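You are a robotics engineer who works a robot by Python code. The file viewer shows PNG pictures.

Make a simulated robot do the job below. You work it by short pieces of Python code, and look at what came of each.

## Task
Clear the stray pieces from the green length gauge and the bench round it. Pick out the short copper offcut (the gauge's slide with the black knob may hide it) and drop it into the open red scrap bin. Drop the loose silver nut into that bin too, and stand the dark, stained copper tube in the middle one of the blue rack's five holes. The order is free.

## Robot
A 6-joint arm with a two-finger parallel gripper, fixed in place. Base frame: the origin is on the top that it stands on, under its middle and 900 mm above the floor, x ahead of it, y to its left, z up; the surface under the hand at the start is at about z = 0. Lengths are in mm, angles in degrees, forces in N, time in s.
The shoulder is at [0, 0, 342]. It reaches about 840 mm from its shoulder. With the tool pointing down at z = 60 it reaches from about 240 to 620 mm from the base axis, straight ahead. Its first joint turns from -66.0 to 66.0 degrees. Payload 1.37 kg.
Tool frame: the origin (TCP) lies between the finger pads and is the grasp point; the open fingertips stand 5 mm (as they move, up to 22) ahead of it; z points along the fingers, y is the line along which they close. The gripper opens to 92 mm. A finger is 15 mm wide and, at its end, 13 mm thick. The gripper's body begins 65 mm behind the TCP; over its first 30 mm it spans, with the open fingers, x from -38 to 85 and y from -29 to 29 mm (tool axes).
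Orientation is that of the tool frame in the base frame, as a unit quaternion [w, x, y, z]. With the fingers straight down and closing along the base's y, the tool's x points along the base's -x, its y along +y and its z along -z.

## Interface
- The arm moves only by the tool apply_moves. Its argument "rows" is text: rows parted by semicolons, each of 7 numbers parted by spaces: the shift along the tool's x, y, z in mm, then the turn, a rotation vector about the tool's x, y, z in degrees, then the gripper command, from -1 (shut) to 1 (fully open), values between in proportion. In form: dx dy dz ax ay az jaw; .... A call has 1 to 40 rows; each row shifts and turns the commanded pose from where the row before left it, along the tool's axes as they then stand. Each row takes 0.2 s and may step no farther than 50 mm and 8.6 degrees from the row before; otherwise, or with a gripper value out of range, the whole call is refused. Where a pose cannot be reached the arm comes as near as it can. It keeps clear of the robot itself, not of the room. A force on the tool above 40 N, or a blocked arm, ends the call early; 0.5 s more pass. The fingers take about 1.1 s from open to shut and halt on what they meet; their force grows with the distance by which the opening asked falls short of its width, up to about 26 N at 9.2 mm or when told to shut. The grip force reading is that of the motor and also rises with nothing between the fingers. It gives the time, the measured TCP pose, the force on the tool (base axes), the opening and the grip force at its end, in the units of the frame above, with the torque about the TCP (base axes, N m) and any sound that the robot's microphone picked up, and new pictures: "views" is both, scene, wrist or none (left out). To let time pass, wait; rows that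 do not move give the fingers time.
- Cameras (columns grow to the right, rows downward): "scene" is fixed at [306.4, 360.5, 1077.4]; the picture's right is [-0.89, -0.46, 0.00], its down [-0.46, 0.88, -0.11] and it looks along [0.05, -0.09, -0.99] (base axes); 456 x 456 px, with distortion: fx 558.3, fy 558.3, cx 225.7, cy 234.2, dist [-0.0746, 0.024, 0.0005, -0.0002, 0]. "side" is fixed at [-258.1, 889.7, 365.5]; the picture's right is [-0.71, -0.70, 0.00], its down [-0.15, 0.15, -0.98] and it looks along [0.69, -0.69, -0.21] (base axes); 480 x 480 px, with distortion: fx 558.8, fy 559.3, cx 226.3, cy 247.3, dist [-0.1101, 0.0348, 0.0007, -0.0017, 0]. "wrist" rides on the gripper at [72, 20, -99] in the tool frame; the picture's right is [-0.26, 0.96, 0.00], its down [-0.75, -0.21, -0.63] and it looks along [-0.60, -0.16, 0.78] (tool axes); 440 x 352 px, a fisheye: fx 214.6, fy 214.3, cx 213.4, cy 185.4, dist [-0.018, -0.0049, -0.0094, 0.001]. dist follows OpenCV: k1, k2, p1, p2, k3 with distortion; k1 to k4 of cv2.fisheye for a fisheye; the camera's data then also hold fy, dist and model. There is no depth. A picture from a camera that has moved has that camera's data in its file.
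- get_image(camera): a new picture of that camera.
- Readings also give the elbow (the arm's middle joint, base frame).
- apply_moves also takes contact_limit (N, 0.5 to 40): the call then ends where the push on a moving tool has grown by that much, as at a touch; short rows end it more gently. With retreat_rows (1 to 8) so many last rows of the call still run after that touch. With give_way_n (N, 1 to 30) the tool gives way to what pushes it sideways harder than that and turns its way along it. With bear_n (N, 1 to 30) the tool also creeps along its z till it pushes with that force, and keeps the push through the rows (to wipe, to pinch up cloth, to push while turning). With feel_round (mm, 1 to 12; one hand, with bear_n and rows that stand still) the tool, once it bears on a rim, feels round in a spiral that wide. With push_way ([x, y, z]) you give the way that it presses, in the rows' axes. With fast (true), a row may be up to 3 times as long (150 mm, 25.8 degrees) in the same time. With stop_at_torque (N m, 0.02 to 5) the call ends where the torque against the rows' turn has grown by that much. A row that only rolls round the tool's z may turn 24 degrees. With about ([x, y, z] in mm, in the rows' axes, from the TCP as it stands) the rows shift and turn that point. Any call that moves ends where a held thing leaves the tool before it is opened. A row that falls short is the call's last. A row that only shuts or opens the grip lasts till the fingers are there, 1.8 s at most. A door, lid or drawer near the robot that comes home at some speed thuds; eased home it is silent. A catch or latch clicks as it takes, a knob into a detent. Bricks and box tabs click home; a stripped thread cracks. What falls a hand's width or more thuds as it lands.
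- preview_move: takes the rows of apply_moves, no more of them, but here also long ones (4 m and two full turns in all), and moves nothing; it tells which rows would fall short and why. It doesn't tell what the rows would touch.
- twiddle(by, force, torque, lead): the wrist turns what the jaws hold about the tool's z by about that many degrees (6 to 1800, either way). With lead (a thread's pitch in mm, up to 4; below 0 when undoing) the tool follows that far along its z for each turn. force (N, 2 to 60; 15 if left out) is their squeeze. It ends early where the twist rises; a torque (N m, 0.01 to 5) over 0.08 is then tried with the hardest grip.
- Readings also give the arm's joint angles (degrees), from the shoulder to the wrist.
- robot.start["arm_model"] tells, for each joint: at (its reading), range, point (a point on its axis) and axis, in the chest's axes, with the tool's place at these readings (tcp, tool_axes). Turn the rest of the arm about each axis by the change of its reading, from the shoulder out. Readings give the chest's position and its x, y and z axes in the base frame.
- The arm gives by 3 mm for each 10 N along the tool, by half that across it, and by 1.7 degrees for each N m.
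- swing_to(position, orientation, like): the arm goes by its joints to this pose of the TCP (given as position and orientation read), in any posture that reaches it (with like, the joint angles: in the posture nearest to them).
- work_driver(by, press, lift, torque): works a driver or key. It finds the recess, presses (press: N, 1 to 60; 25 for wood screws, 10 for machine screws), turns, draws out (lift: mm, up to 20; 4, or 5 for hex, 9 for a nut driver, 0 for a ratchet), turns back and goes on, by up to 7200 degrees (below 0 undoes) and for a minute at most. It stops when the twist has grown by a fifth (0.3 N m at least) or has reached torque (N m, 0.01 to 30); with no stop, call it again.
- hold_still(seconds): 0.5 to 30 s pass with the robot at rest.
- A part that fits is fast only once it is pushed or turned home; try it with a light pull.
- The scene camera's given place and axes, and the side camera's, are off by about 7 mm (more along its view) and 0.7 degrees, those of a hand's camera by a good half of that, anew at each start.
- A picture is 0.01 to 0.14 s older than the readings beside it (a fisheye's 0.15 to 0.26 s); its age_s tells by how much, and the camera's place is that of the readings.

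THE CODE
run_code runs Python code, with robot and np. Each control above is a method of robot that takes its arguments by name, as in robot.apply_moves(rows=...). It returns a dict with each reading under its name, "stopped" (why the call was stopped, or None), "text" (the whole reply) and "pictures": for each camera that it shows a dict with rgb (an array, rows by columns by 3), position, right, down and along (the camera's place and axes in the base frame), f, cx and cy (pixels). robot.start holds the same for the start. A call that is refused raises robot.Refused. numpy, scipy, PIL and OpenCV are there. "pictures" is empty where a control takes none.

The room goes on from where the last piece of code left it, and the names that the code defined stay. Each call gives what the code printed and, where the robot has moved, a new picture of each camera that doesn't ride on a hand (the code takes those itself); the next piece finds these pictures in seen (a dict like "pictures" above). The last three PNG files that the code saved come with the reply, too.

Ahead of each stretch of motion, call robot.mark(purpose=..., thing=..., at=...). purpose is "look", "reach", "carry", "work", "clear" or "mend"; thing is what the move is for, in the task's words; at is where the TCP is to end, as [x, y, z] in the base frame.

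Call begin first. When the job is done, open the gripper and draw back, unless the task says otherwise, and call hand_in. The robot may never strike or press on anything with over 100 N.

Request:
begin()

```text
The code runs in /workdir/runs/start0.
time_s: 0.0
position: [227.8, 285.8, 439.7]
orientation: [0.0, 0.0, 1.0, 0.0]
force: [0.2, -0.3, 0.2]
wrist_torque: [-0.02, 0.0, 0.0]
grip_width: 91.9
grasp_force: 0.0
joint angles: [-51.5, 9.3, 0.0, 98.6, 0.0, 72.0, 51.6]
elbow: [53.6, 68.1, 690.6]
chest position: [0.8, 0.0, 340.9]
chest axes: [[1.0, -0.0002, 0.0], [0.0002, 1.0, 0.0], [0.0, 0.0, 1.0]]
at 0 s; pictures: scene, side
```

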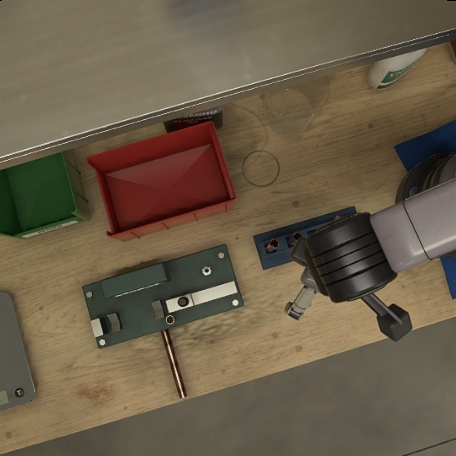

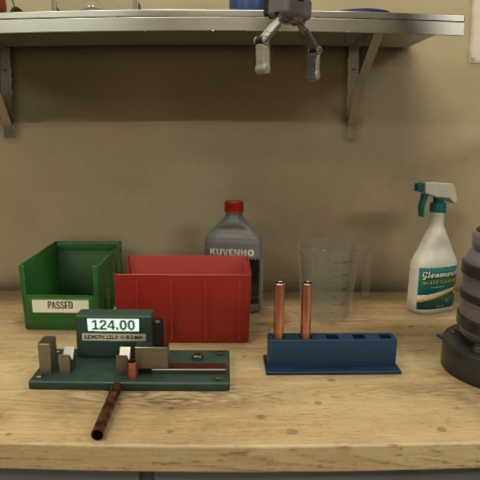

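```python
import cv2, json
from PIL import Image
print(robot.start.keys())
print(robot.start['text'])
print(robot.start['arm_model'])
P={}
for c in ['scene','side','wrist']:
    r=robot.get_image(camera=c)
    P[c]=r['pictures'][c]
    print(c,{k:v for k,v in P[c].items() if k!='rgb'})
def save(img,name,box=None,s=3):
    if box: img=img[box[1]:box[3],box[0]:box[2]]
    Image.fromarray(cv2.resize(np.ascontiguousarray(img),None,fx=s,fy=s,interpolation=cv2.INTER_CUBIC)).save(name)
save(P['scene']['rgb'],'a.png',(60,210,280,420),5)
save(P['side']['rgb'],'b.png',(10,270,250,460),5)
save(P['wrist']['rgb'],'c.png',None,2.5)
```

```text
dict_keys(['stopped', 'text', 'time_s', 'position', 'orientation', 'force', 'wrist_torque', 'grip_width', 'grasp_force', 'joint angles', 'elbow', 'chest position', 'chest axes', 'pictures', 'arm_model'])
time_s: 0.0
position: [227.8, 285.8, 439.7]
orientation: [0.0, 0.0, 1.0, 0.0]
force: [0.2, -0.3, 0.2]
wrist_torque: [-0.02, 0.0, 0.0]
grip_width: 91.9
grasp_force: 0.0
joint angles: [-51.5, 9.3, 0.0, 98.6, 0.0, 72.0, 51.6]
elbow: [53.6, 68.1, 690.6]
chest position: [0.8, 0.0, 340.9]
chest axes: [[1.0, -0.0002, 0.0], [0.0002, 1.0, 0.0], [0.0, 0.0, 1.0]]
{'at': [-51.55, 9.34, 0.0, 98.6, 0.01, 72.03, 51.55], 'range': [[-64.0, 64.0], [-84.0, 118.0], [0.0, 0.0], [2.0, 147.0], [-164.0, 164.0], [-115.0, 115.0], [-172.0, 172.0]], 'point': [[0.0, 0.0, -122.0], [0.0, 0.0, 0.0], [10.8, 13.7, 106.1], [54.9, 69.1, 348.7], [114.0, 143.6, 350.0], [227.3, 286.2, 291.0], [227.3, 286.3, 223.0]], 'axis': [[0.0, 0.0, -1.0], [-0.7831, 0.6219, 0.0], [0.0, 0.0, 0.0], [-0.7831, 0.6219, 0.0], [0.5917, 0.7451, -0.3079], [-0.7831, 0.6219, 0.0001], [0.0003, 0.0006, -1.0]], 'slides': [False, False, False, False, False, False, False], 'tcp': [227.4, 286.4, 97.0], 'tool_axes':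 [[-1.0, 0.0001, -0.0003], [0.0001, 1.0, 0.0006], [0.0003, 0.0006, -1.0]]}
scene {'position': array([ 306.4,  360.5, 1077.4]), 'right': array([-0.8857, -0.4643,  0.    ]), 'down': array([-0.4616,  0.8806, -0.1072]), 'along': array([ 0.0498, -0.0949, -0.9942]), 'f': 558.3, 'cx': 225.7, 'cy': 234.2, 'fy': 558.3, 'dist': array([-0.0746,  0.024 ,  0.0005, -0.0002,  0.    ]), 'model': 'radial', 'age_s': 0.09}
side {'position': array([-258.1,  889.7,  365.5]), 'right': array([-0.7105, -0.7037,  0.    ]), 'down': array([-0.1487,  0.1501, -0.9774]), 'along': array([ 0.6878, -0.6945, -0.2113]), 'f': 558.8, 'cx': 226.3, 'cy': 247.3, 'fy': 559.3, 'dist': array([-0.1101,  0.0348,  0.0007, -0.0017,  0.    ]), 'model': 'radial', 'age_s': 0.088}
wrist {'position': array([156.2, 305.6, 537. ]), 'right': array([2.619e-01, 9.651e-01, 7.000e-04]), 'down': array([ 0.7529, -0.2048,  0.6254]), 'along': array([ 0.6038, -0.1632, -0.7803]), 'f': 214.6, 'cx': 213.4, 'cy': 185.4, 'fy': 214.3, 'dist': array([-0.018 , -0.0049, -0.0094,  0.001 ]), 'model': 'fisheye', 'age_s': 0.234}
at 0 s; pictures: a.png, b.png, c.png
```

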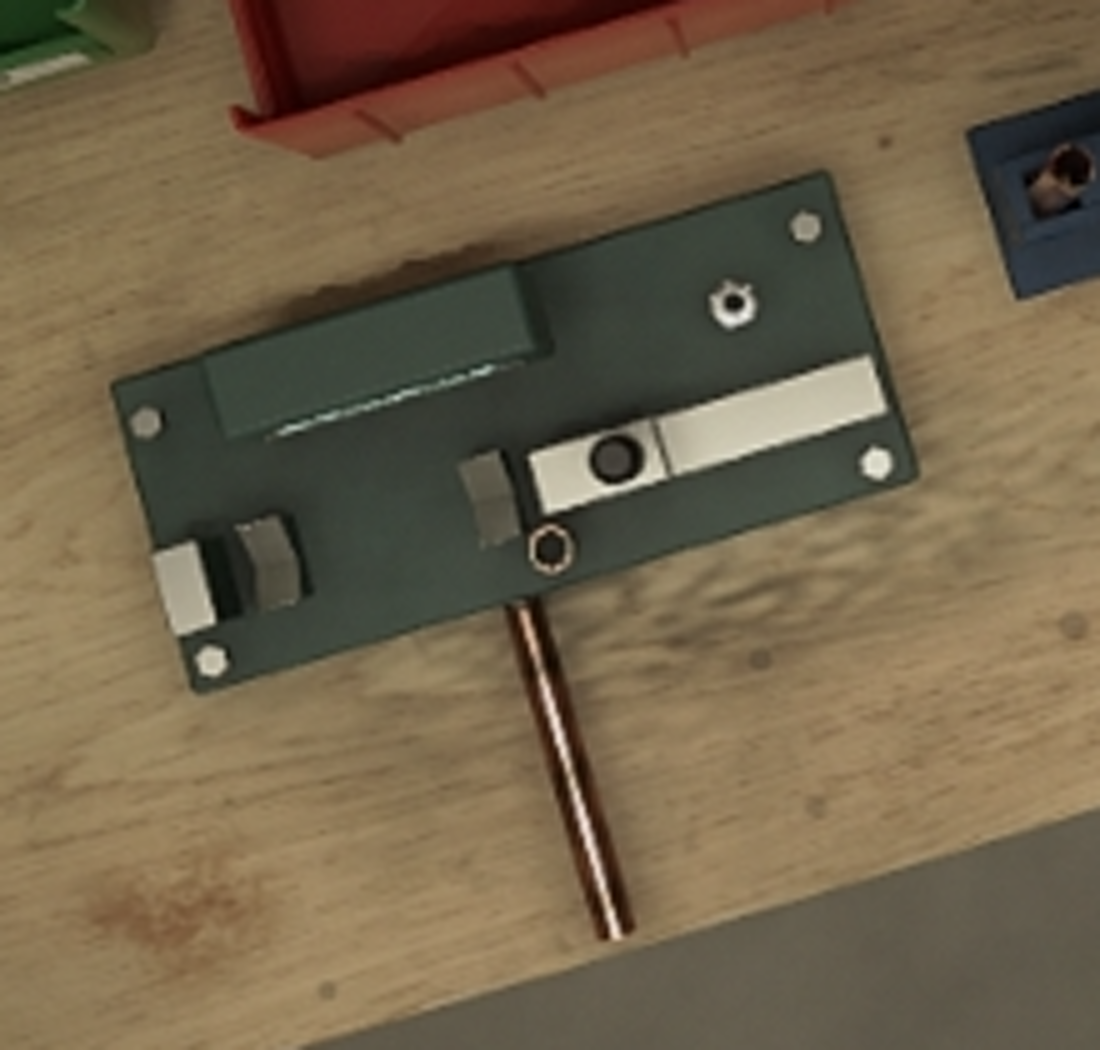

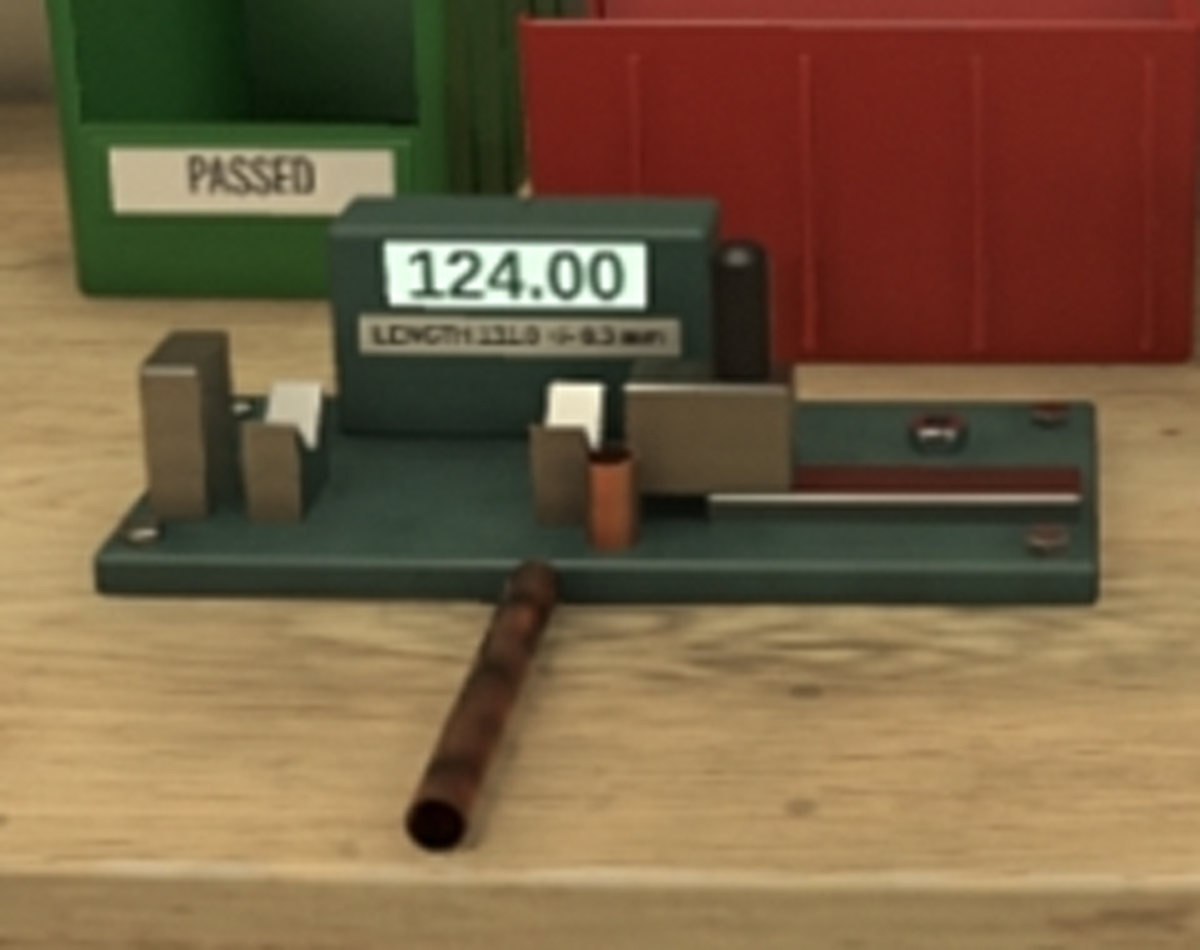

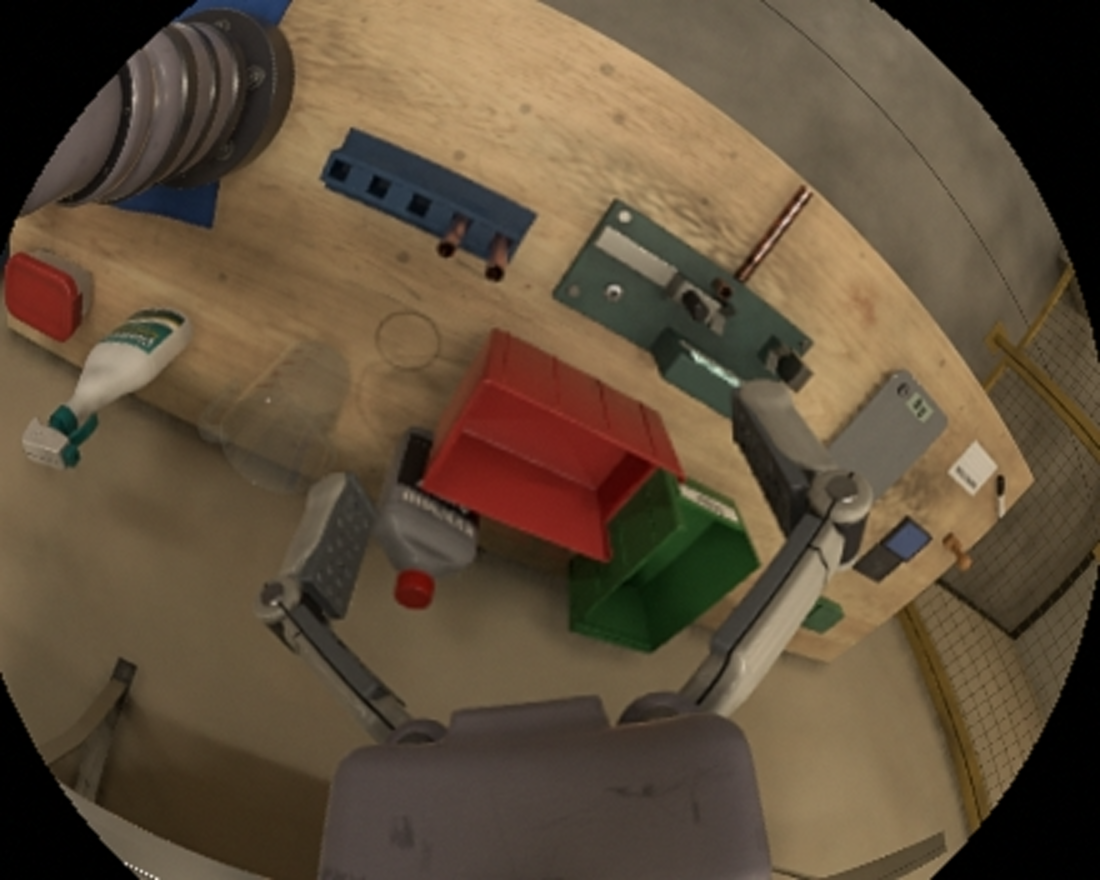

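```python
from scipy.spatial.transform import Rotation as Rot
from scipy.optimize import least_squares
np.set_printoptions(precision=2,suppress=True,linewidth=150)
def camR(c): return np.array([c['right'],c['down'],c['along']]).T
def K(c): return np.array([[c['f'],0,c['cx']],[0,c['fy'],c['cy']],[0,0,1.]])
def proj(c,X):
    X=np.atleast_2d(np.array(X,float)); Xc=(X-c['position'])@camR(c)
    if c['model']=='fisheye':
        r=np.hypot(Xc[:,0],Xc[:,1]); th=np.arctan2(r,Xc[:,2]); k=c['dist']
        td=th*(1+k[0]*th**2+k[1]*th**4+k[2]*th**6+k[3]*th**8)
        s=td/np.maximum(r,1e-9)
        return np.c_[c['f']*Xc[:,0]*s+c['cx'],c['fy']*Xc[:,1]*s+c['cy']]
    x=Xc[:,0]/Xc[:,2];y=Xc[:,1]/Xc[:,2];r2=x*x+y*y;k1,k2,p1,p2,k3=c['dist']
    s=1+k1*r2+k2*r2**2+k3*r2**3
    return np.c_[c['f']*(x*s+2*p1*x*y+p2*(r2+2*x*x))+c['cx'],c['fy']*(y*s+p1*(r2+2*y*y)+2*p2*x*y)+c['cy']]
def ray(c,uv):
    p=np.array(uv,float).reshape(1,1,2)
    if c['model']=='fisheye': q=cv2.fisheye.undistortPoints(p,K(c),np.array(c['dist'],float))[0,0]
    else: q=cv2.undistortPoints(p,K(c),np.array(c['dist'],float))[0,0]
    d=camR(c)@np.array([q[0],q[1],1]); return d/np.linalg.norm(d)
def onz(c,uv,z):
    d=ray(c,uv); return c['position']+d*(z-c['position'][2])/d[2]
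def tri(obs):
    A=np.zeros((3,3));b=np.zeros(3)
    for c,uv in obs:
        d=ray(c,uv);M=np.eye(3)-np.outer(d,d);A+=M;b+=M@c['position']
    X=np.linalg.solve(A,b)
    return X,[ (proj(c,X)[0]-uv).round(1).tolist() for c,uv in obs]
def grid(img,name,box,s=8,step=10,pts=None,gain=1.0,lines=None):
    x0,y0,x1,y1=box
    im=cv2.resize(np.ascontiguousarray(img[y0:y1,x0:x1]),None,fx=s,fy=s,interpolation=cv2.INTER_CUBIC)
    if gain!=1: im=(255*(im/255.)**(1/gain)).astype(np.uint8)
    for x in range((x0+step-1)//step*step,x1,step):
        X=int((x-x0+.5)*s); cv2.line(im,(X,0),(X,10),(255,255,0),1); cv2.putText(im,str(x),(X-12,24),0,.42,(255,255,0),1)
        for y in range((y0+step-1)//step*step,y1,step):
            cv2.circle(im,(X,int((y-y0+.5)*s)),1,(0,255,255),-1)
    for y in range((y0+step-1)//step*step,y1,step):
        Y=int((y-y0+.5)*s); cv2.line(im,(0,Y),(10,Y),(255,255,0),1); cv2.putText(im,str(y),(12,Y+4),0,.42,(255,255,0),1)
    if pts is not None:
        for p in pts: cv2.drawMarker(im,(int((p[0]-x0+.5)*s),int((p[1]-y0+.5)*s)),(255,0,255),cv2.MARKER_CROSS,9,1)
    if lines is not None:
        for L in lines:
            cv2.polylines(im,[np.round((np.array(L)-[x0,y0]+.5)*s).astype(np.int32)],False,(0,255,0),1,cv2.LINE_AA)
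    Image.fromarray(im).save(name)
grid(P['scene']['rgb'],'a.png',(140,235,260,345),9,gain=1.3)
grid(P['side']['rgb'],'b.png',(250,270,410,390),7,gain=1.5)
grid(P['wrist']['rgb'],'c.png',(120,40,340,170),5,gain=1.3)
```

```text
at 0 s; pictures: a.png, b.png, c.png
```

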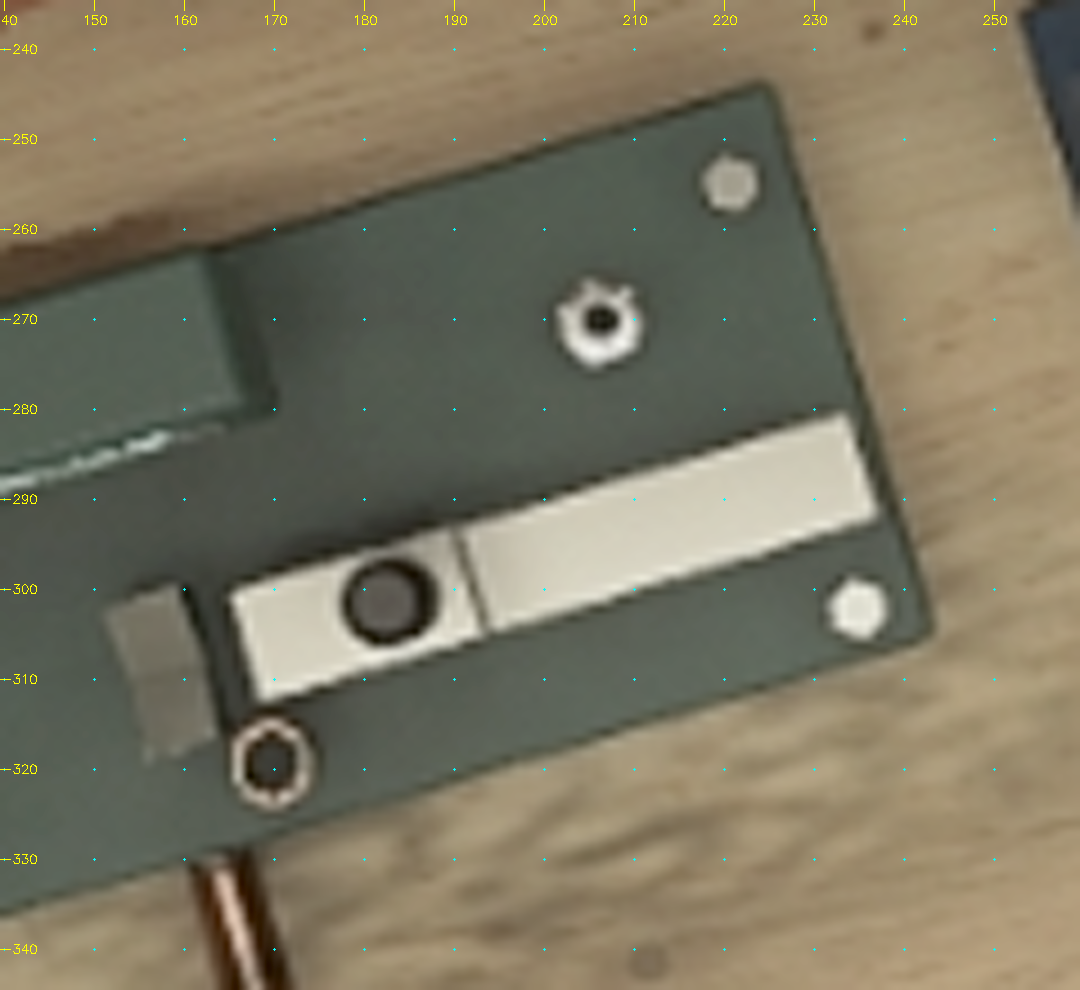

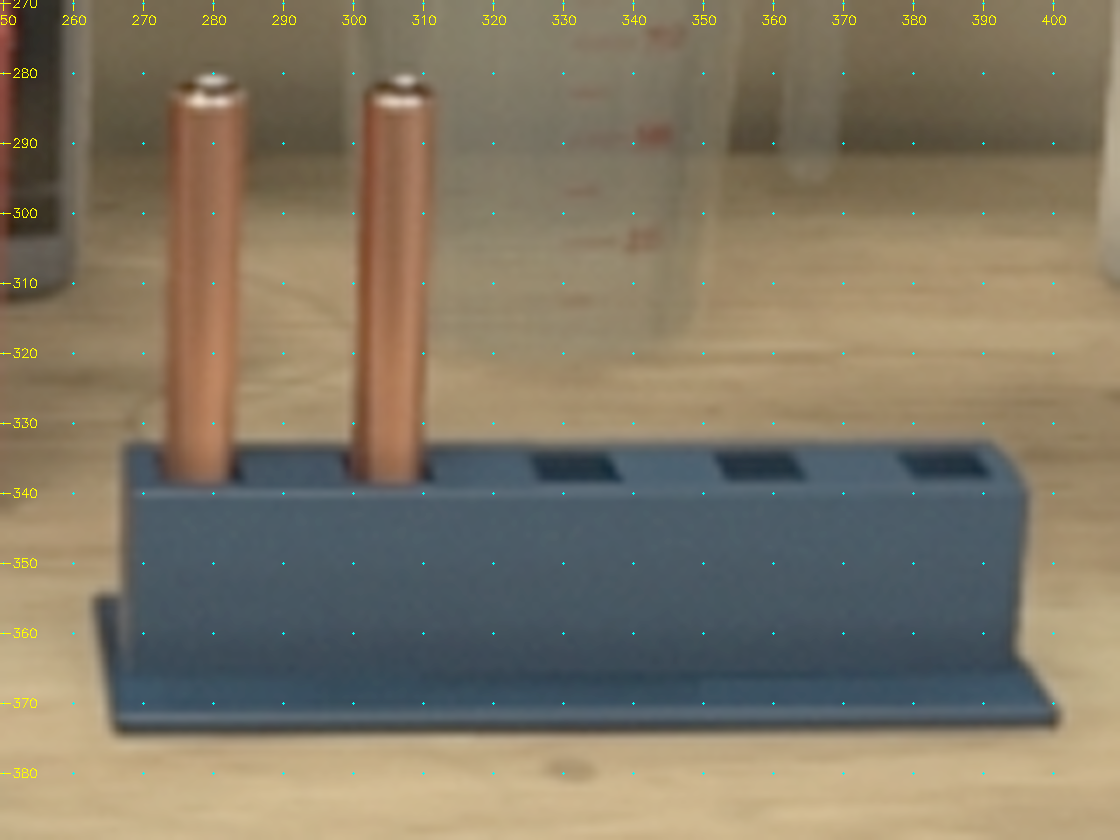

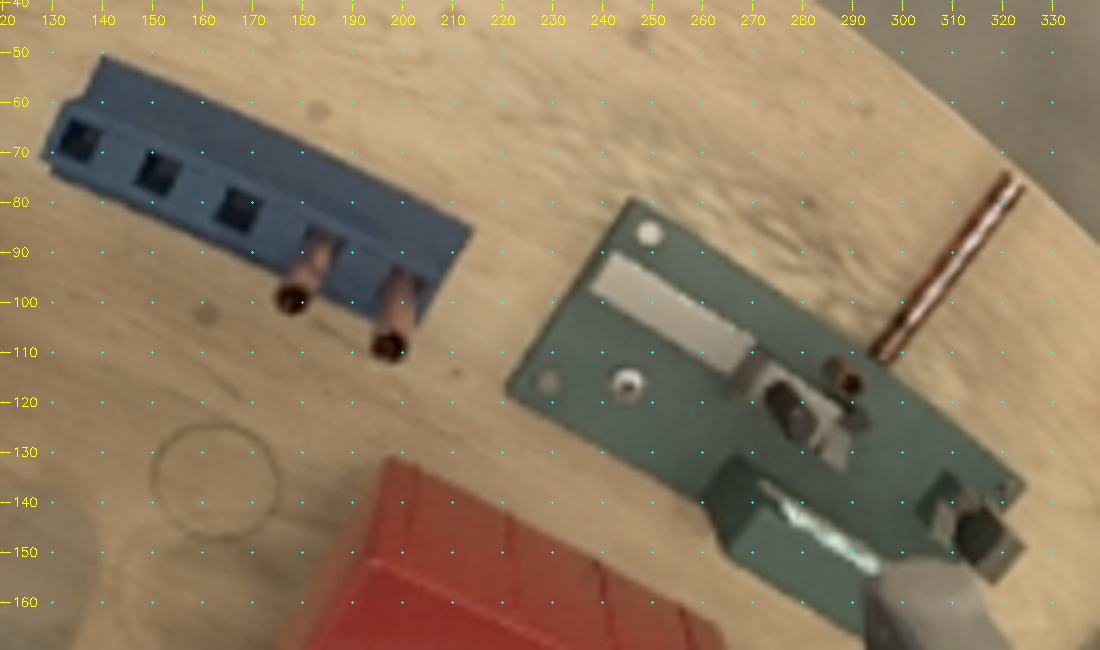

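```python
grid(P['side']['rgb'],'a.png',(80,305,240,445),7,gain=1.5)
grid(P['scene']['rgb'],'b.png',(70,270,230,420),7,gain=1.3)
grid(P['scene']['rgb'],'c.png',(70,100,370,290),4,step=20,gain=1.3)
```

```text
at 0 s; pictures: a.png, b.png, c.png
```

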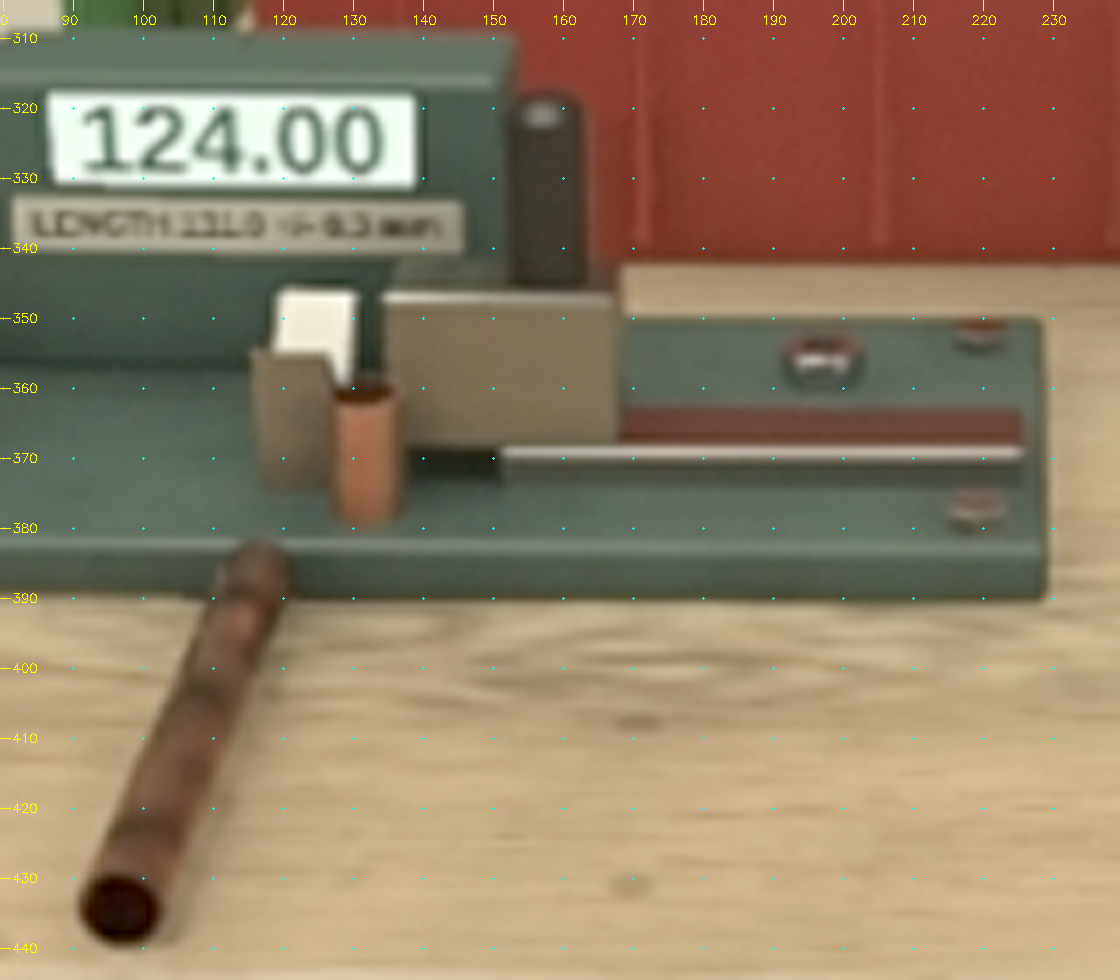

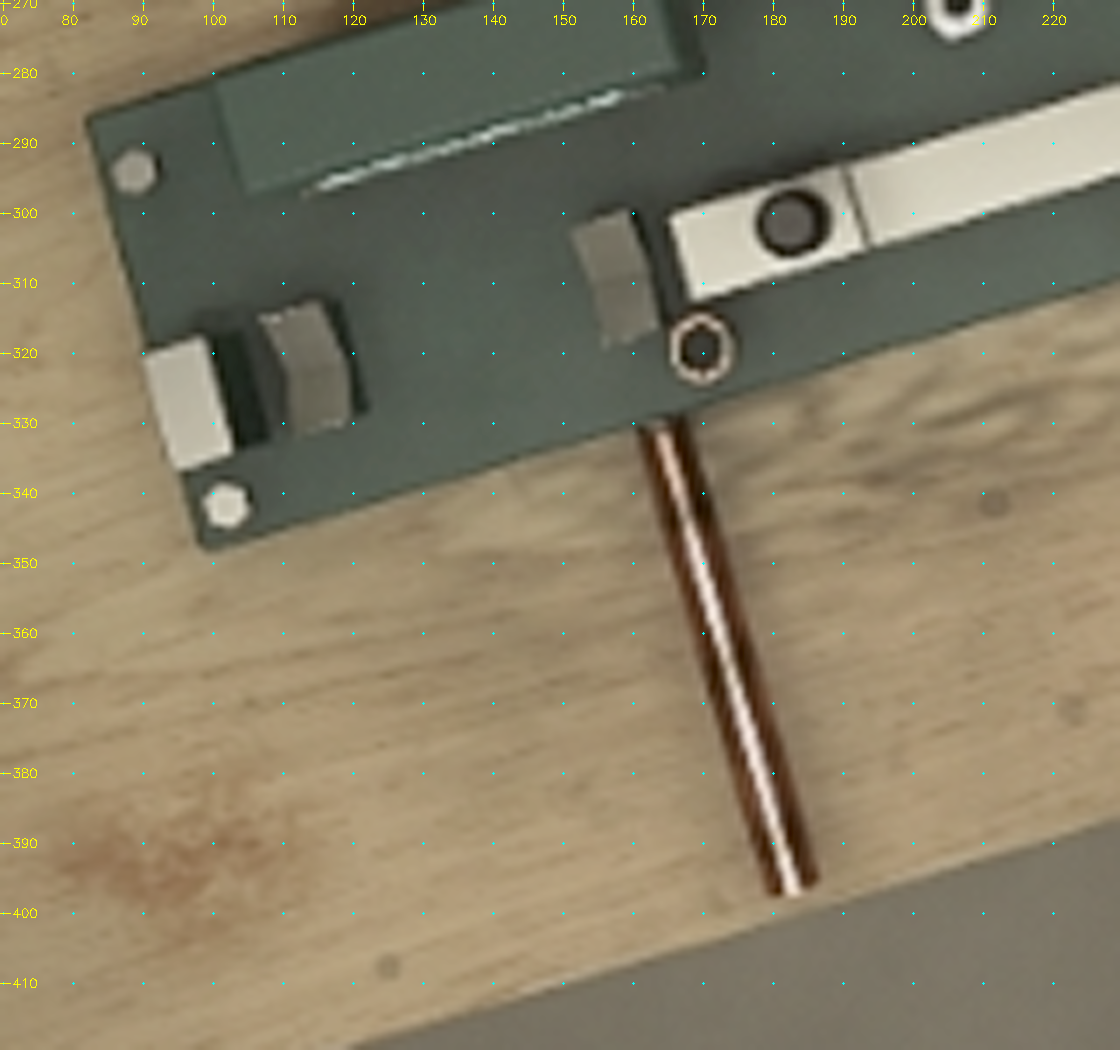

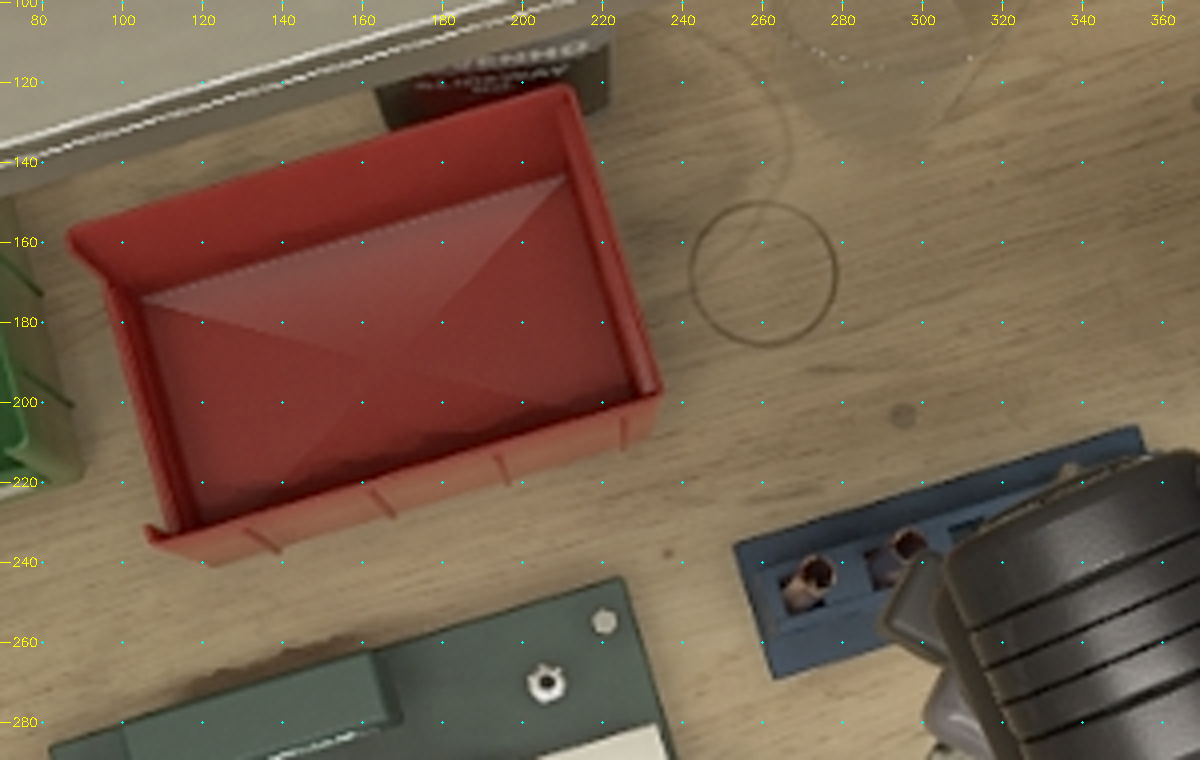

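```python
def Rq(q): return Rot.from_quat([q[1],q[2],q[3],q[0]]).as_matrix()
W={'w0':dict(P['wrist'],tp=np.array(robot.start['position']),tR=Rq(robot.start['orientation']))}
OBS={
 'nut':{'scene':(206.3,270.3),'side':(197,354.6),'w0':(245.2,116.8)},
 'boltBR':{'scene':(220.7,254.8),'side':(219.6,351.2),'w0':(229.2,116)},
 'boltFR':{'scene':(234.8,302.2),'side':(219,376.6),'w0':(249.4,86.3)},
 'boltFL':{'scene':(101.9,341.8),'side':(38.2,375.4),'w0':(321.2,137.3)},
 'boltBL':{'scene':(88.6,294),'side':(57.5,350.5)},
 'off':{'scene':(169.7,319.3),'side':(131.6,360.7),'w0':(289.7,116.2)},
 't1':{'scene':(273.7,242.5),'side':(279.3,282.5),'w0':(197.4,108.7)},
 't2':{'scene':(297.2,236),'side':(306.7,282.5),'w0':(178,99.3)},
 'h3':{'side':(331.7,336.3),'w0':(167,81.3)},
 'h4':{'side':(358.1,336.2),'w0':(151.2,74.1)},
 'h5':{'side':(384.3,336.1),'w0':(135.6,67.7)},
 'tubeF':{'scene':(182.8,396.6),'side':(96.7,434.3),'w0':(322.4,75.4)},
 'tubeB':{'scene':(164,329.8),'side':(116.5,387),'w0':(294.8,111.7)},
 'k1':{'scene':(211.6,341.3),'side':(170.4,407.7),'w0':(280.5,80)},
 'k2':{'scene':(295.3,203.2),'w0':(160.8,102.3)},
 'k3':{'scene':(274.3,334.6),'side':(331,379.6),'w0':(183.4,61.8)},
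 'k4':{'scene':(236.5,237.9),'side':(243.8,355.8),'w0':(210.8,114)},
 'k5':{'scene':(222.8,371),'side':(169.4,430.8),'w0':(292.8,61.3)},
 'rackFL':{'scene':(263.1,269.2),'side':(266,372.5),'w0':(214.5,85.8)},
 'rackBL':{'scene':(252.8,236),'side':(263,354.5)},
 'rackFR':{'side':(401,371.5),'w0':(140.3,50.5)},
 'binFR':{'scene':(235.3,197),'side':(251.3,275),'w0':(194,151.5)},
 'binFL':{'scene':(106,234),'side':(114,274),'w0':(273,190.5)},
 'binBR':{'scene':(212,120.7),'side':(250,256.5),'w0':(168,194.5)},
 'binBL':{'scene':(86,157),'side':(128.5,255.5),'w0':(243.5,223.5)},
 'knob':{'scene':(182.3,301.5),'side':(157.3,319.5)},
 'slFL':{'scene':(168.4,312.7),'side':(134.2,347)},
 'slFR':{'scene':(193,305),'side':(167.3,347.2)},
 'vFL':{'scene':(155.8,319.3),'side':(115.4,354.5)},
 'vBR':{'scene':(159.6,299.4),'side':(130.4,346)},
 'dispFR':{'scene':(166.7,279.5),'side':(151,316)},
}
def cam0(n): return W[n] if n in W else P[n]
for k,o in OBS.items():
    X,e=tri([(cam0(n),uv) for n,uv in o.items()]); print(k,X,e)
```

```text
nut [360.81 335.06  12.78] [[0.3, -1.1], [-1.8, -0.7], [-0.1, -1.1]]
boltBR [350.08 295.52   9.86] [[0.6, -1.3], [-1.9, -0.6], [0.0, -1.1]]
boltFR [283.84 362.76   9.19] [[0.9, -1.3], [-2.5, -0.4], [-0.0, -0.9]]
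boltFL [472.36 549.12   8.55] [[0.2, -0.0], [-0.6, -0.3], [-0.2, -0.1]]
boltBL [538.2  481.16   8.52] [[0.5, -0.3], [-0.7, -0.1]]
off [377.   448.4   31.84] [[0.4, -0.6], [-1.3, -0.4], [-0.1, -0.5]]
t1 [273.93 241.45 129.73] [[1.3, -1.4], [-2.7, -0.4], [-0.0, -1.3]]
t2 [243.47 211.98 129.76] [[1.4, -1.9], [-2.8, -0.3], [0.3, -1.7]]
h3 [213.45 177.33  38.85] [[-1.6, -0.0], [-0.8, -0.6]]
h4 [183.14 147.46  38.53] [[-1.7, 0.1], [-0.9, -0.6]]
h5 [153.19 116.8   37.81] [[-1.8, 0.2], [-1.0, -0.6]]
tubeF [287.7  568.27  -1.58] [[0.8, -0.3], [-1.9, -0.4], [-0.2, -0.2]]
tubeB [380.39 474.33  -2.3 ] [[-0.1, -0.7], [-1.1, -0.6], [-0.2, -0.8]]
k1 [288.17 450.09 -10.21] [[0.9, -1.2], [-1.5, -0.1], [0.4, -0.4]]
k2 [267.37 140.24  11.37] [[1.1, -0.9], [1.1, 0.1]]
k3 [170.81 299.83  36.13] [[31.2, -35.4], [-25.7, -10.7], [29.0, -13.3]]
k4 [338.78 249.99  -8.74] [[0.8, -1.6], [-2.0, -0.5], [0.2, -1.2]]
k5 [242.06 490.85  -9.51] [[1.0, -0.5], [-2.1, -0.2], [-0.1, -0.1]]
rackFL [264.68 280.    -5.42] [[0.9, -1.8], [-2.6, -0.4], [0.2, -1.3]]
rackBL [309.91 233.8   -3.82] [[1.5, -0.4], [-1.8, 0.1]]
rackFR [113.95 127.46  -8.08] [[-1.8, 0.2], [-0.9, -0.6]]
binFR [370.16 201.01 117.07] [[0.5, -1.2], [-2.8, -1.0], [-0.8, -1.9]]
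binFL [538.29 364.23 116.85] [[0.4, -0.2], [-0.8, -0.3], [-0.2, -0.2]]
binBR [470.37  96.6  117.64] [[0.9, -2.1], [-3.2, -1.7], [-0.5, -2.6]]
binBL [637.13 263.76 119.33] [[-1.0, 0.6], [-1.1, -1.3], [-1.2, -1.1]]
knob [367.26 405.88  86.87] [[0.9, -0.4], [-1.2, -0.1]]
slFL [382.92 437.85  47.98] [[0.7, -0.3], [-0.9, -0.1]]
slFR [348.96 403.81  47.76] [[1.2, -0.5], [-1.6, -0.1]]
vFL [398.82 460.43  37.93] [[0.5, -0.2], [-0.7, -0.1]]
vBR [409.99 425.06  37.98] [[0.4, -0.2], [-0.5, -0.0]]
dispFR [410.89 384.59  76.35] [[1.0, -0.4], [-1.3, -0.1]]
at 0 s; pictures: none, as the robot has not moved
```

```python
OBS['k3'].pop('scene')
U=np.array([1,1,0])/2**.5; V=np.array([-1,1,0])/2**.5; Z=np.array([0,0,1.])
B=np.array([U,V,Z]).T
def uvz(X): return np.array(X)@B
def xyz(a): return np.array(a,float)@B.T
def adj(c,p,local):
    R=camR(c); R2=R@Rot.from_rotvec(np.radians(p[3:])).as_matrix()
    d=dict(c); d['position']=c['position']+R@p[:3]; d['right'],d['down'],d['along']=R2.T
    return d
LEVEL=[['boltBR','boltFR','boltFL','boltBL'],['h3','h4','h5'],['binFR','binFL','binBR','binBL']]
BENCH=['k1','k2','k3','k4','k5']
SIG={k:1.2 for k in ['binFR','binFL','binBR','binBL','rackFL','rackBL','rackFR','tubeB','boltBL','boltFL','dispFR','knob']}
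FIX=[]  # (cam, uv, X, sigma)
def BA(z0sig=1.0,verbose=True):
    global CP,PT
    names=list(OBS); wn=list(W)
    X0=np.array([tri([(cam0(n),uv) for n,uv in OBS[k].items()])[0] for k in names])
    def cams(p):
        C={'scene':adj(P['scene'],p[0:6],0),'side':adj(P['side'],p[6:12],0)}
        for i,n in enumerate(wn): C[n]=adj(W[n],p[12:18]+p[19+6*i:25+6*i],1)
        return C
    n0=19+6*len(wn)
    def f(p):
        C=cams(p); X=dict(zip(names,p[n0:].reshape(-1,3))); r=[]
        for k in names:
            for n,uv in OBS[k].items(): r+=list((proj(C[n],X[k])[0]-uv)/SIG.get(k,.4))
        for n,uv,Xf,s in FIX: r+=list((proj(C[n],Xf)[0]-uv)/s)
        r+=list(p[0:6]/[4,4,7,.4,.4,.4])+list(p[6:12]/[4,4,7,.4,.4,.4])+list(p[12:18]/[2.3,2.3,3.5,.25,.25,.25])
        for i in range(len(wn)): r+=list(p[19+6*i:25+6*i]/[.5,.5,.5,.08,.08,.08])
        r.append(p[18]/z0sig)
        for k in BENCH: r.append((X[k][2]-p[18])/.3)
        for L in LEVEL:
            m=np.mean([X[k][2] for k in L]); r+=[(X[k][2]-m)/.4 for k in L]
        return np.array(r)
    s=least_squares(f,np.r_[np.zeros(n0),X0.ravel()],loss='soft_l1',f_scale=2)
    CP=s.x[:19]; PT=dict(zip(names,s.x[n0:].reshape(-1,3))); C=cams(s.x)
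    sd=np.sqrt(np.diag(np.linalg.inv(s.jac.T@s.jac)))
    if verbose:
        print('cost',s.cost,'\n',CP[:18].reshape(3,6),'z0',CP[18],'\n sd',sd[:18].reshape(3,6))
        for i,k in enumerate(names): print(k,PT[k],'uv',uvz(PT[k])[:2],'sd',sd[n0+3*i:n0+3*i+3].round(1),{n:(proj(C[n],PT[k])[0]-uv).round(1).tolist() for n,uv in OBS[k].items()})
    return C
C=BA()
# shelf edge
for uv in [(10,158),(230,95),(440,37)]:
    for z in (480,520,560): print(uv,z,uvz(onz(C['scene'],uv,z)),proj(C['side'],onz(C['scene'],uv,z)))
grid(P['scene']['rgb'],'a.png',(196,260,217,281),40,step=5,gain=1.2)
grid(P['side']['rgb'],'b.png',(230,0,350,100),9,gain=1.3)
grid(P['wrist']['rgb'],'c.png',(80,130,380,330),4,step=20,gain=1.3)
```

```text
cost 12.294363787578352 
 [[ 0.48  0.97 -7.39  0.14  0.08 -0.43]
 [-1.51 -1.32 12.16  0.27 -0.11 -0.13]
 [-0.07 -0.73 -0.83  0.09  0.06  0.21]] z0 -0.1338974032051107 
 sd [[3.25 3.29 5.07 0.22 0.21 0.22]
 [3.07 2.65 4.91 0.18 0.21 0.17]
 [2.05 2.08 2.75 0.21 0.21 0.2 ]]
nut [358.67 335.79  20.9 ] uv [491.06 -16.18] sd [3.2 2.9 1.3] {'scene': [-0.2, 0.0], 'side': [0.0, -0.0], 'w0': [-0.1, -0.2]}
boltBR [348.35 296.52  17.96] uv [456.   -36.65] sd [3.2 2.9 1.2] {'scene': [-0.1, 0.0], 'side': [0.0, 0.1], 'w0': [-0.1, -0.0]}
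boltFR [282.12 363.15  17.93] uv [456.28  57.3 ] sd [3.1 2.8 1.2] {'scene': [0.1, -0.1], 'side': [-0.2, -0.0], 'w0': [-0.1, -0.2]}
boltFL [467.96 548.    17.87] uv [718.39  56.6 ] sd [3.8 3.5 1.3] {'scene': [0.4, 0.2], 'side': [-0.1, -0.5], 'w0': [0.2, 0.3]}
boltBL [534.49 480.92  17.88] uv [718.   -37.88] sd [4.1 3.6 1.3] {'scene': [0.5, -0.0], 'side': [-0.4, -0.5]}
off [374.27 448.19  39.74] uv [581.57  52.27] sd [3.1 3.  1.3] {'scene': [-0.0, 0.0], 'side': [0.1, 0.0], 'w0': [0.1, 0.1]}
t1 [273.33 242.72 135.99] uv [364.9  -21.65] sd [2.9 2.6 1.3] {'scene': [0.1, 0.2], 'side': [-0.1, 0.0], 'w0': [-0.2, 0.1]}
t2 [243.23 213.51 136.21] uv [322.96 -21.02] sd [2.9 2.7 1.3] {'scene': [0.0, -0.1], 'side': [-0.1, -0.0], 'w0': [0.0, -0.1]}
h3 [212.8  183.57  48.99] uv [280.28 -20.67] sd [3.1 2.9 1.3] {'side': [0.1, 0.0], 'w0': [0.1, 0.1]}
h4 [183.02 154.49  49.01] uv [238.66 -20.17] sd [3.1 2.9 1.3] {'side': [0.0, 0.0], 'w0': [0.1, 0.1]}
h5 [153.52 124.94  48.96] uv [196.9 -20.2] sd [3.2 3.  1.3] {'side': [-0.0, -0.1], 'w0': [-0.0, -0.0]}
tubeF [284.8  566.34   7.76] uv [601.85 199.08] sd [3.1 3.1 1.3] {'scene': [0.2, -0.1], 'side': [-0.3, -0.1], 'w0': [-0.2, -0.1]}
tubeB [377.19 473.89   6.27] uv [601.81  68.37] sd [3.6 3.3 2.3] {'scene': [-0.4, -0.0], 'side': [0.2, -0.0], 'w0': [-0.0, -0.4]}
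k1 [285.96 450.07  -0.19] uv [520.45 116.05] sd [3.1 3.  1. ] {'scene': [0.0, -0.1], 'side': [0.2, -0.1], 'w0': [0.7, 0.1]}
k2 [267.12 136.26  -0.14] uv [285.23 -92.53] sd [3.3 3.1 1. ] {'scene': [0.1, 0.0], 'w0': [0.1, 0.1]}
k3 [182.58 225.68  -0.16] uv [288.68  30.47] sd [3.1 3.  1. ] {'side': [-0.1, -0.1], 'w0': [-0.0, -0.1]}
k4 [337.34 251.47  -0.12] uv [416.35 -60.72] sd [3.2 3.  1. ] {'scene': [0.1, -0.1], 'side': [0.0, 0.1], 'w0': [0.1, 0.0]}
k5 [240.41 489.76  -0.07] uv [516.3  176.31] sd [3.1 3.  1. ] {'scene': [0.0, 0.0], 'side': [-0.0, 0.1], 'w0': [-0.1, 0.2]}
rackFL [263.51 281.25   3.75] uv [385.2   12.54] sd [3.5 3.3 2.5] {'scene': [-0.0, -0.2], 'side': [-0.1, -0.0], 'w0': [0.0, -0.4]}
rackBL [310.94 233.89   4.85] uv [385.25 -54.48] sd [3.7 3.6 2.7] {'scene': [0.0, -0.0], 'side': [-0.0, 0.0]}
rackFR [115.12 135.43   4.12] uv [177.16  14.36] sd [3.8 4.3 3. ] {'side': [-0.0, 0.0], 'w0': [-0.1, -0.0]}
binFR [369.16 202.08 122.57] uv [ 403.93 -118.14] sd [3.4 3.2 1.8] {'scene': [-0.1, 0.2], 'side': [-0.6, -0.1], 'w0': [-1.0, -0.3]}
binFL [536.19 364.8  122.56] uv [ 637.1  -121.19] sd [3.7 3.3 1.8] {'scene': [0.4, 0.2], 'side': [-0.1, 0.2], 'w0': [0.2, 1.0]}
binBR [469.66  98.35 122.55] uv [ 401.65 -262.56] sd [3.8 3.6 1.8] {'scene': [0.7, -0.3], 'side': [-1.5, -0.5], 'w0': [-0.4, -0.8]}
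binBL [636.32 263.5  122.58] uv [ 636.27 -263.62] sd [4.2 3.6 1.8] {'scene': [-0.4, 0.5], 'side': [-0.1, 0.2], 'w0': [-1.4, 0.0]}
knob [366.07 405.91  93.94] uv [545.88  28.17] sd [3.5 3.3 2.3] {'scene': [-0.1, 0.0], 'side': [0.1, 0.0]}
slFL [381.22 437.66  55.82] uv [579.04  39.91] sd [3.1 3.  1.3] {'scene': [-0.1, 0.1], 'side': [0.1, 0.0]}
slFR [347.81 403.63  55.62] uv [531.35  39.47] sd [3.1 2.9 1.3] {'scene': [0.2, -0.1], 'side': [-0.1, -0.0]}
vFL [396.76 460.14  45.99] uv [605.92  44.81] sd [3.2 3.  1.3] {'scene': [-0.2, 0.1], 'side': [0.2, 0.0]}
vBR [408.35 425.    45.94] uv [589.27  11.78] sd [3.2 3.  1.3] {'scene': [-0.4, 0.2], 'side': [0.3, 0.0]}
dispFR [409.66 384.7   83.54] uv [561.7  -17.64] sd [3.6 3.3 2.4] {'scene': [0.2, -0.1], 'side': [-0.2, -0.0]}
(10, 158) 480 [ 656.97 -175.64  480.  ] [[101.4  61. ]]
(10, 158) 520 [ 644.71 -161.37  520.  ] [[106.19  35.22]]
(10, 158) 560 [ 632.45 -147.1   560.  ] [[111.23   8.43]]
(230, 95) 480 [ 400.48 -172.83  480.  ] [[253.18  60.35]]
(230, 95) 520 [ 405.18 -158.74  520.  ] [[250.91  34.49]]
(230, 95) 560 [ 409.89 -144.66  560.  ] [[248.54   7.64]]
(440, 37) 480 [ 146.5  -171.16  480.  ] [[402.3   62.68]]
(440, 37) 520 [ 168.01 -157.19  520.  ] [[393.26  36.82]]
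(440, 37) 560 [ 189.52 -143.21  560.  ] [[383.72   9.93]]
at 0 s; pictures: a.png, b.png, c.png
```

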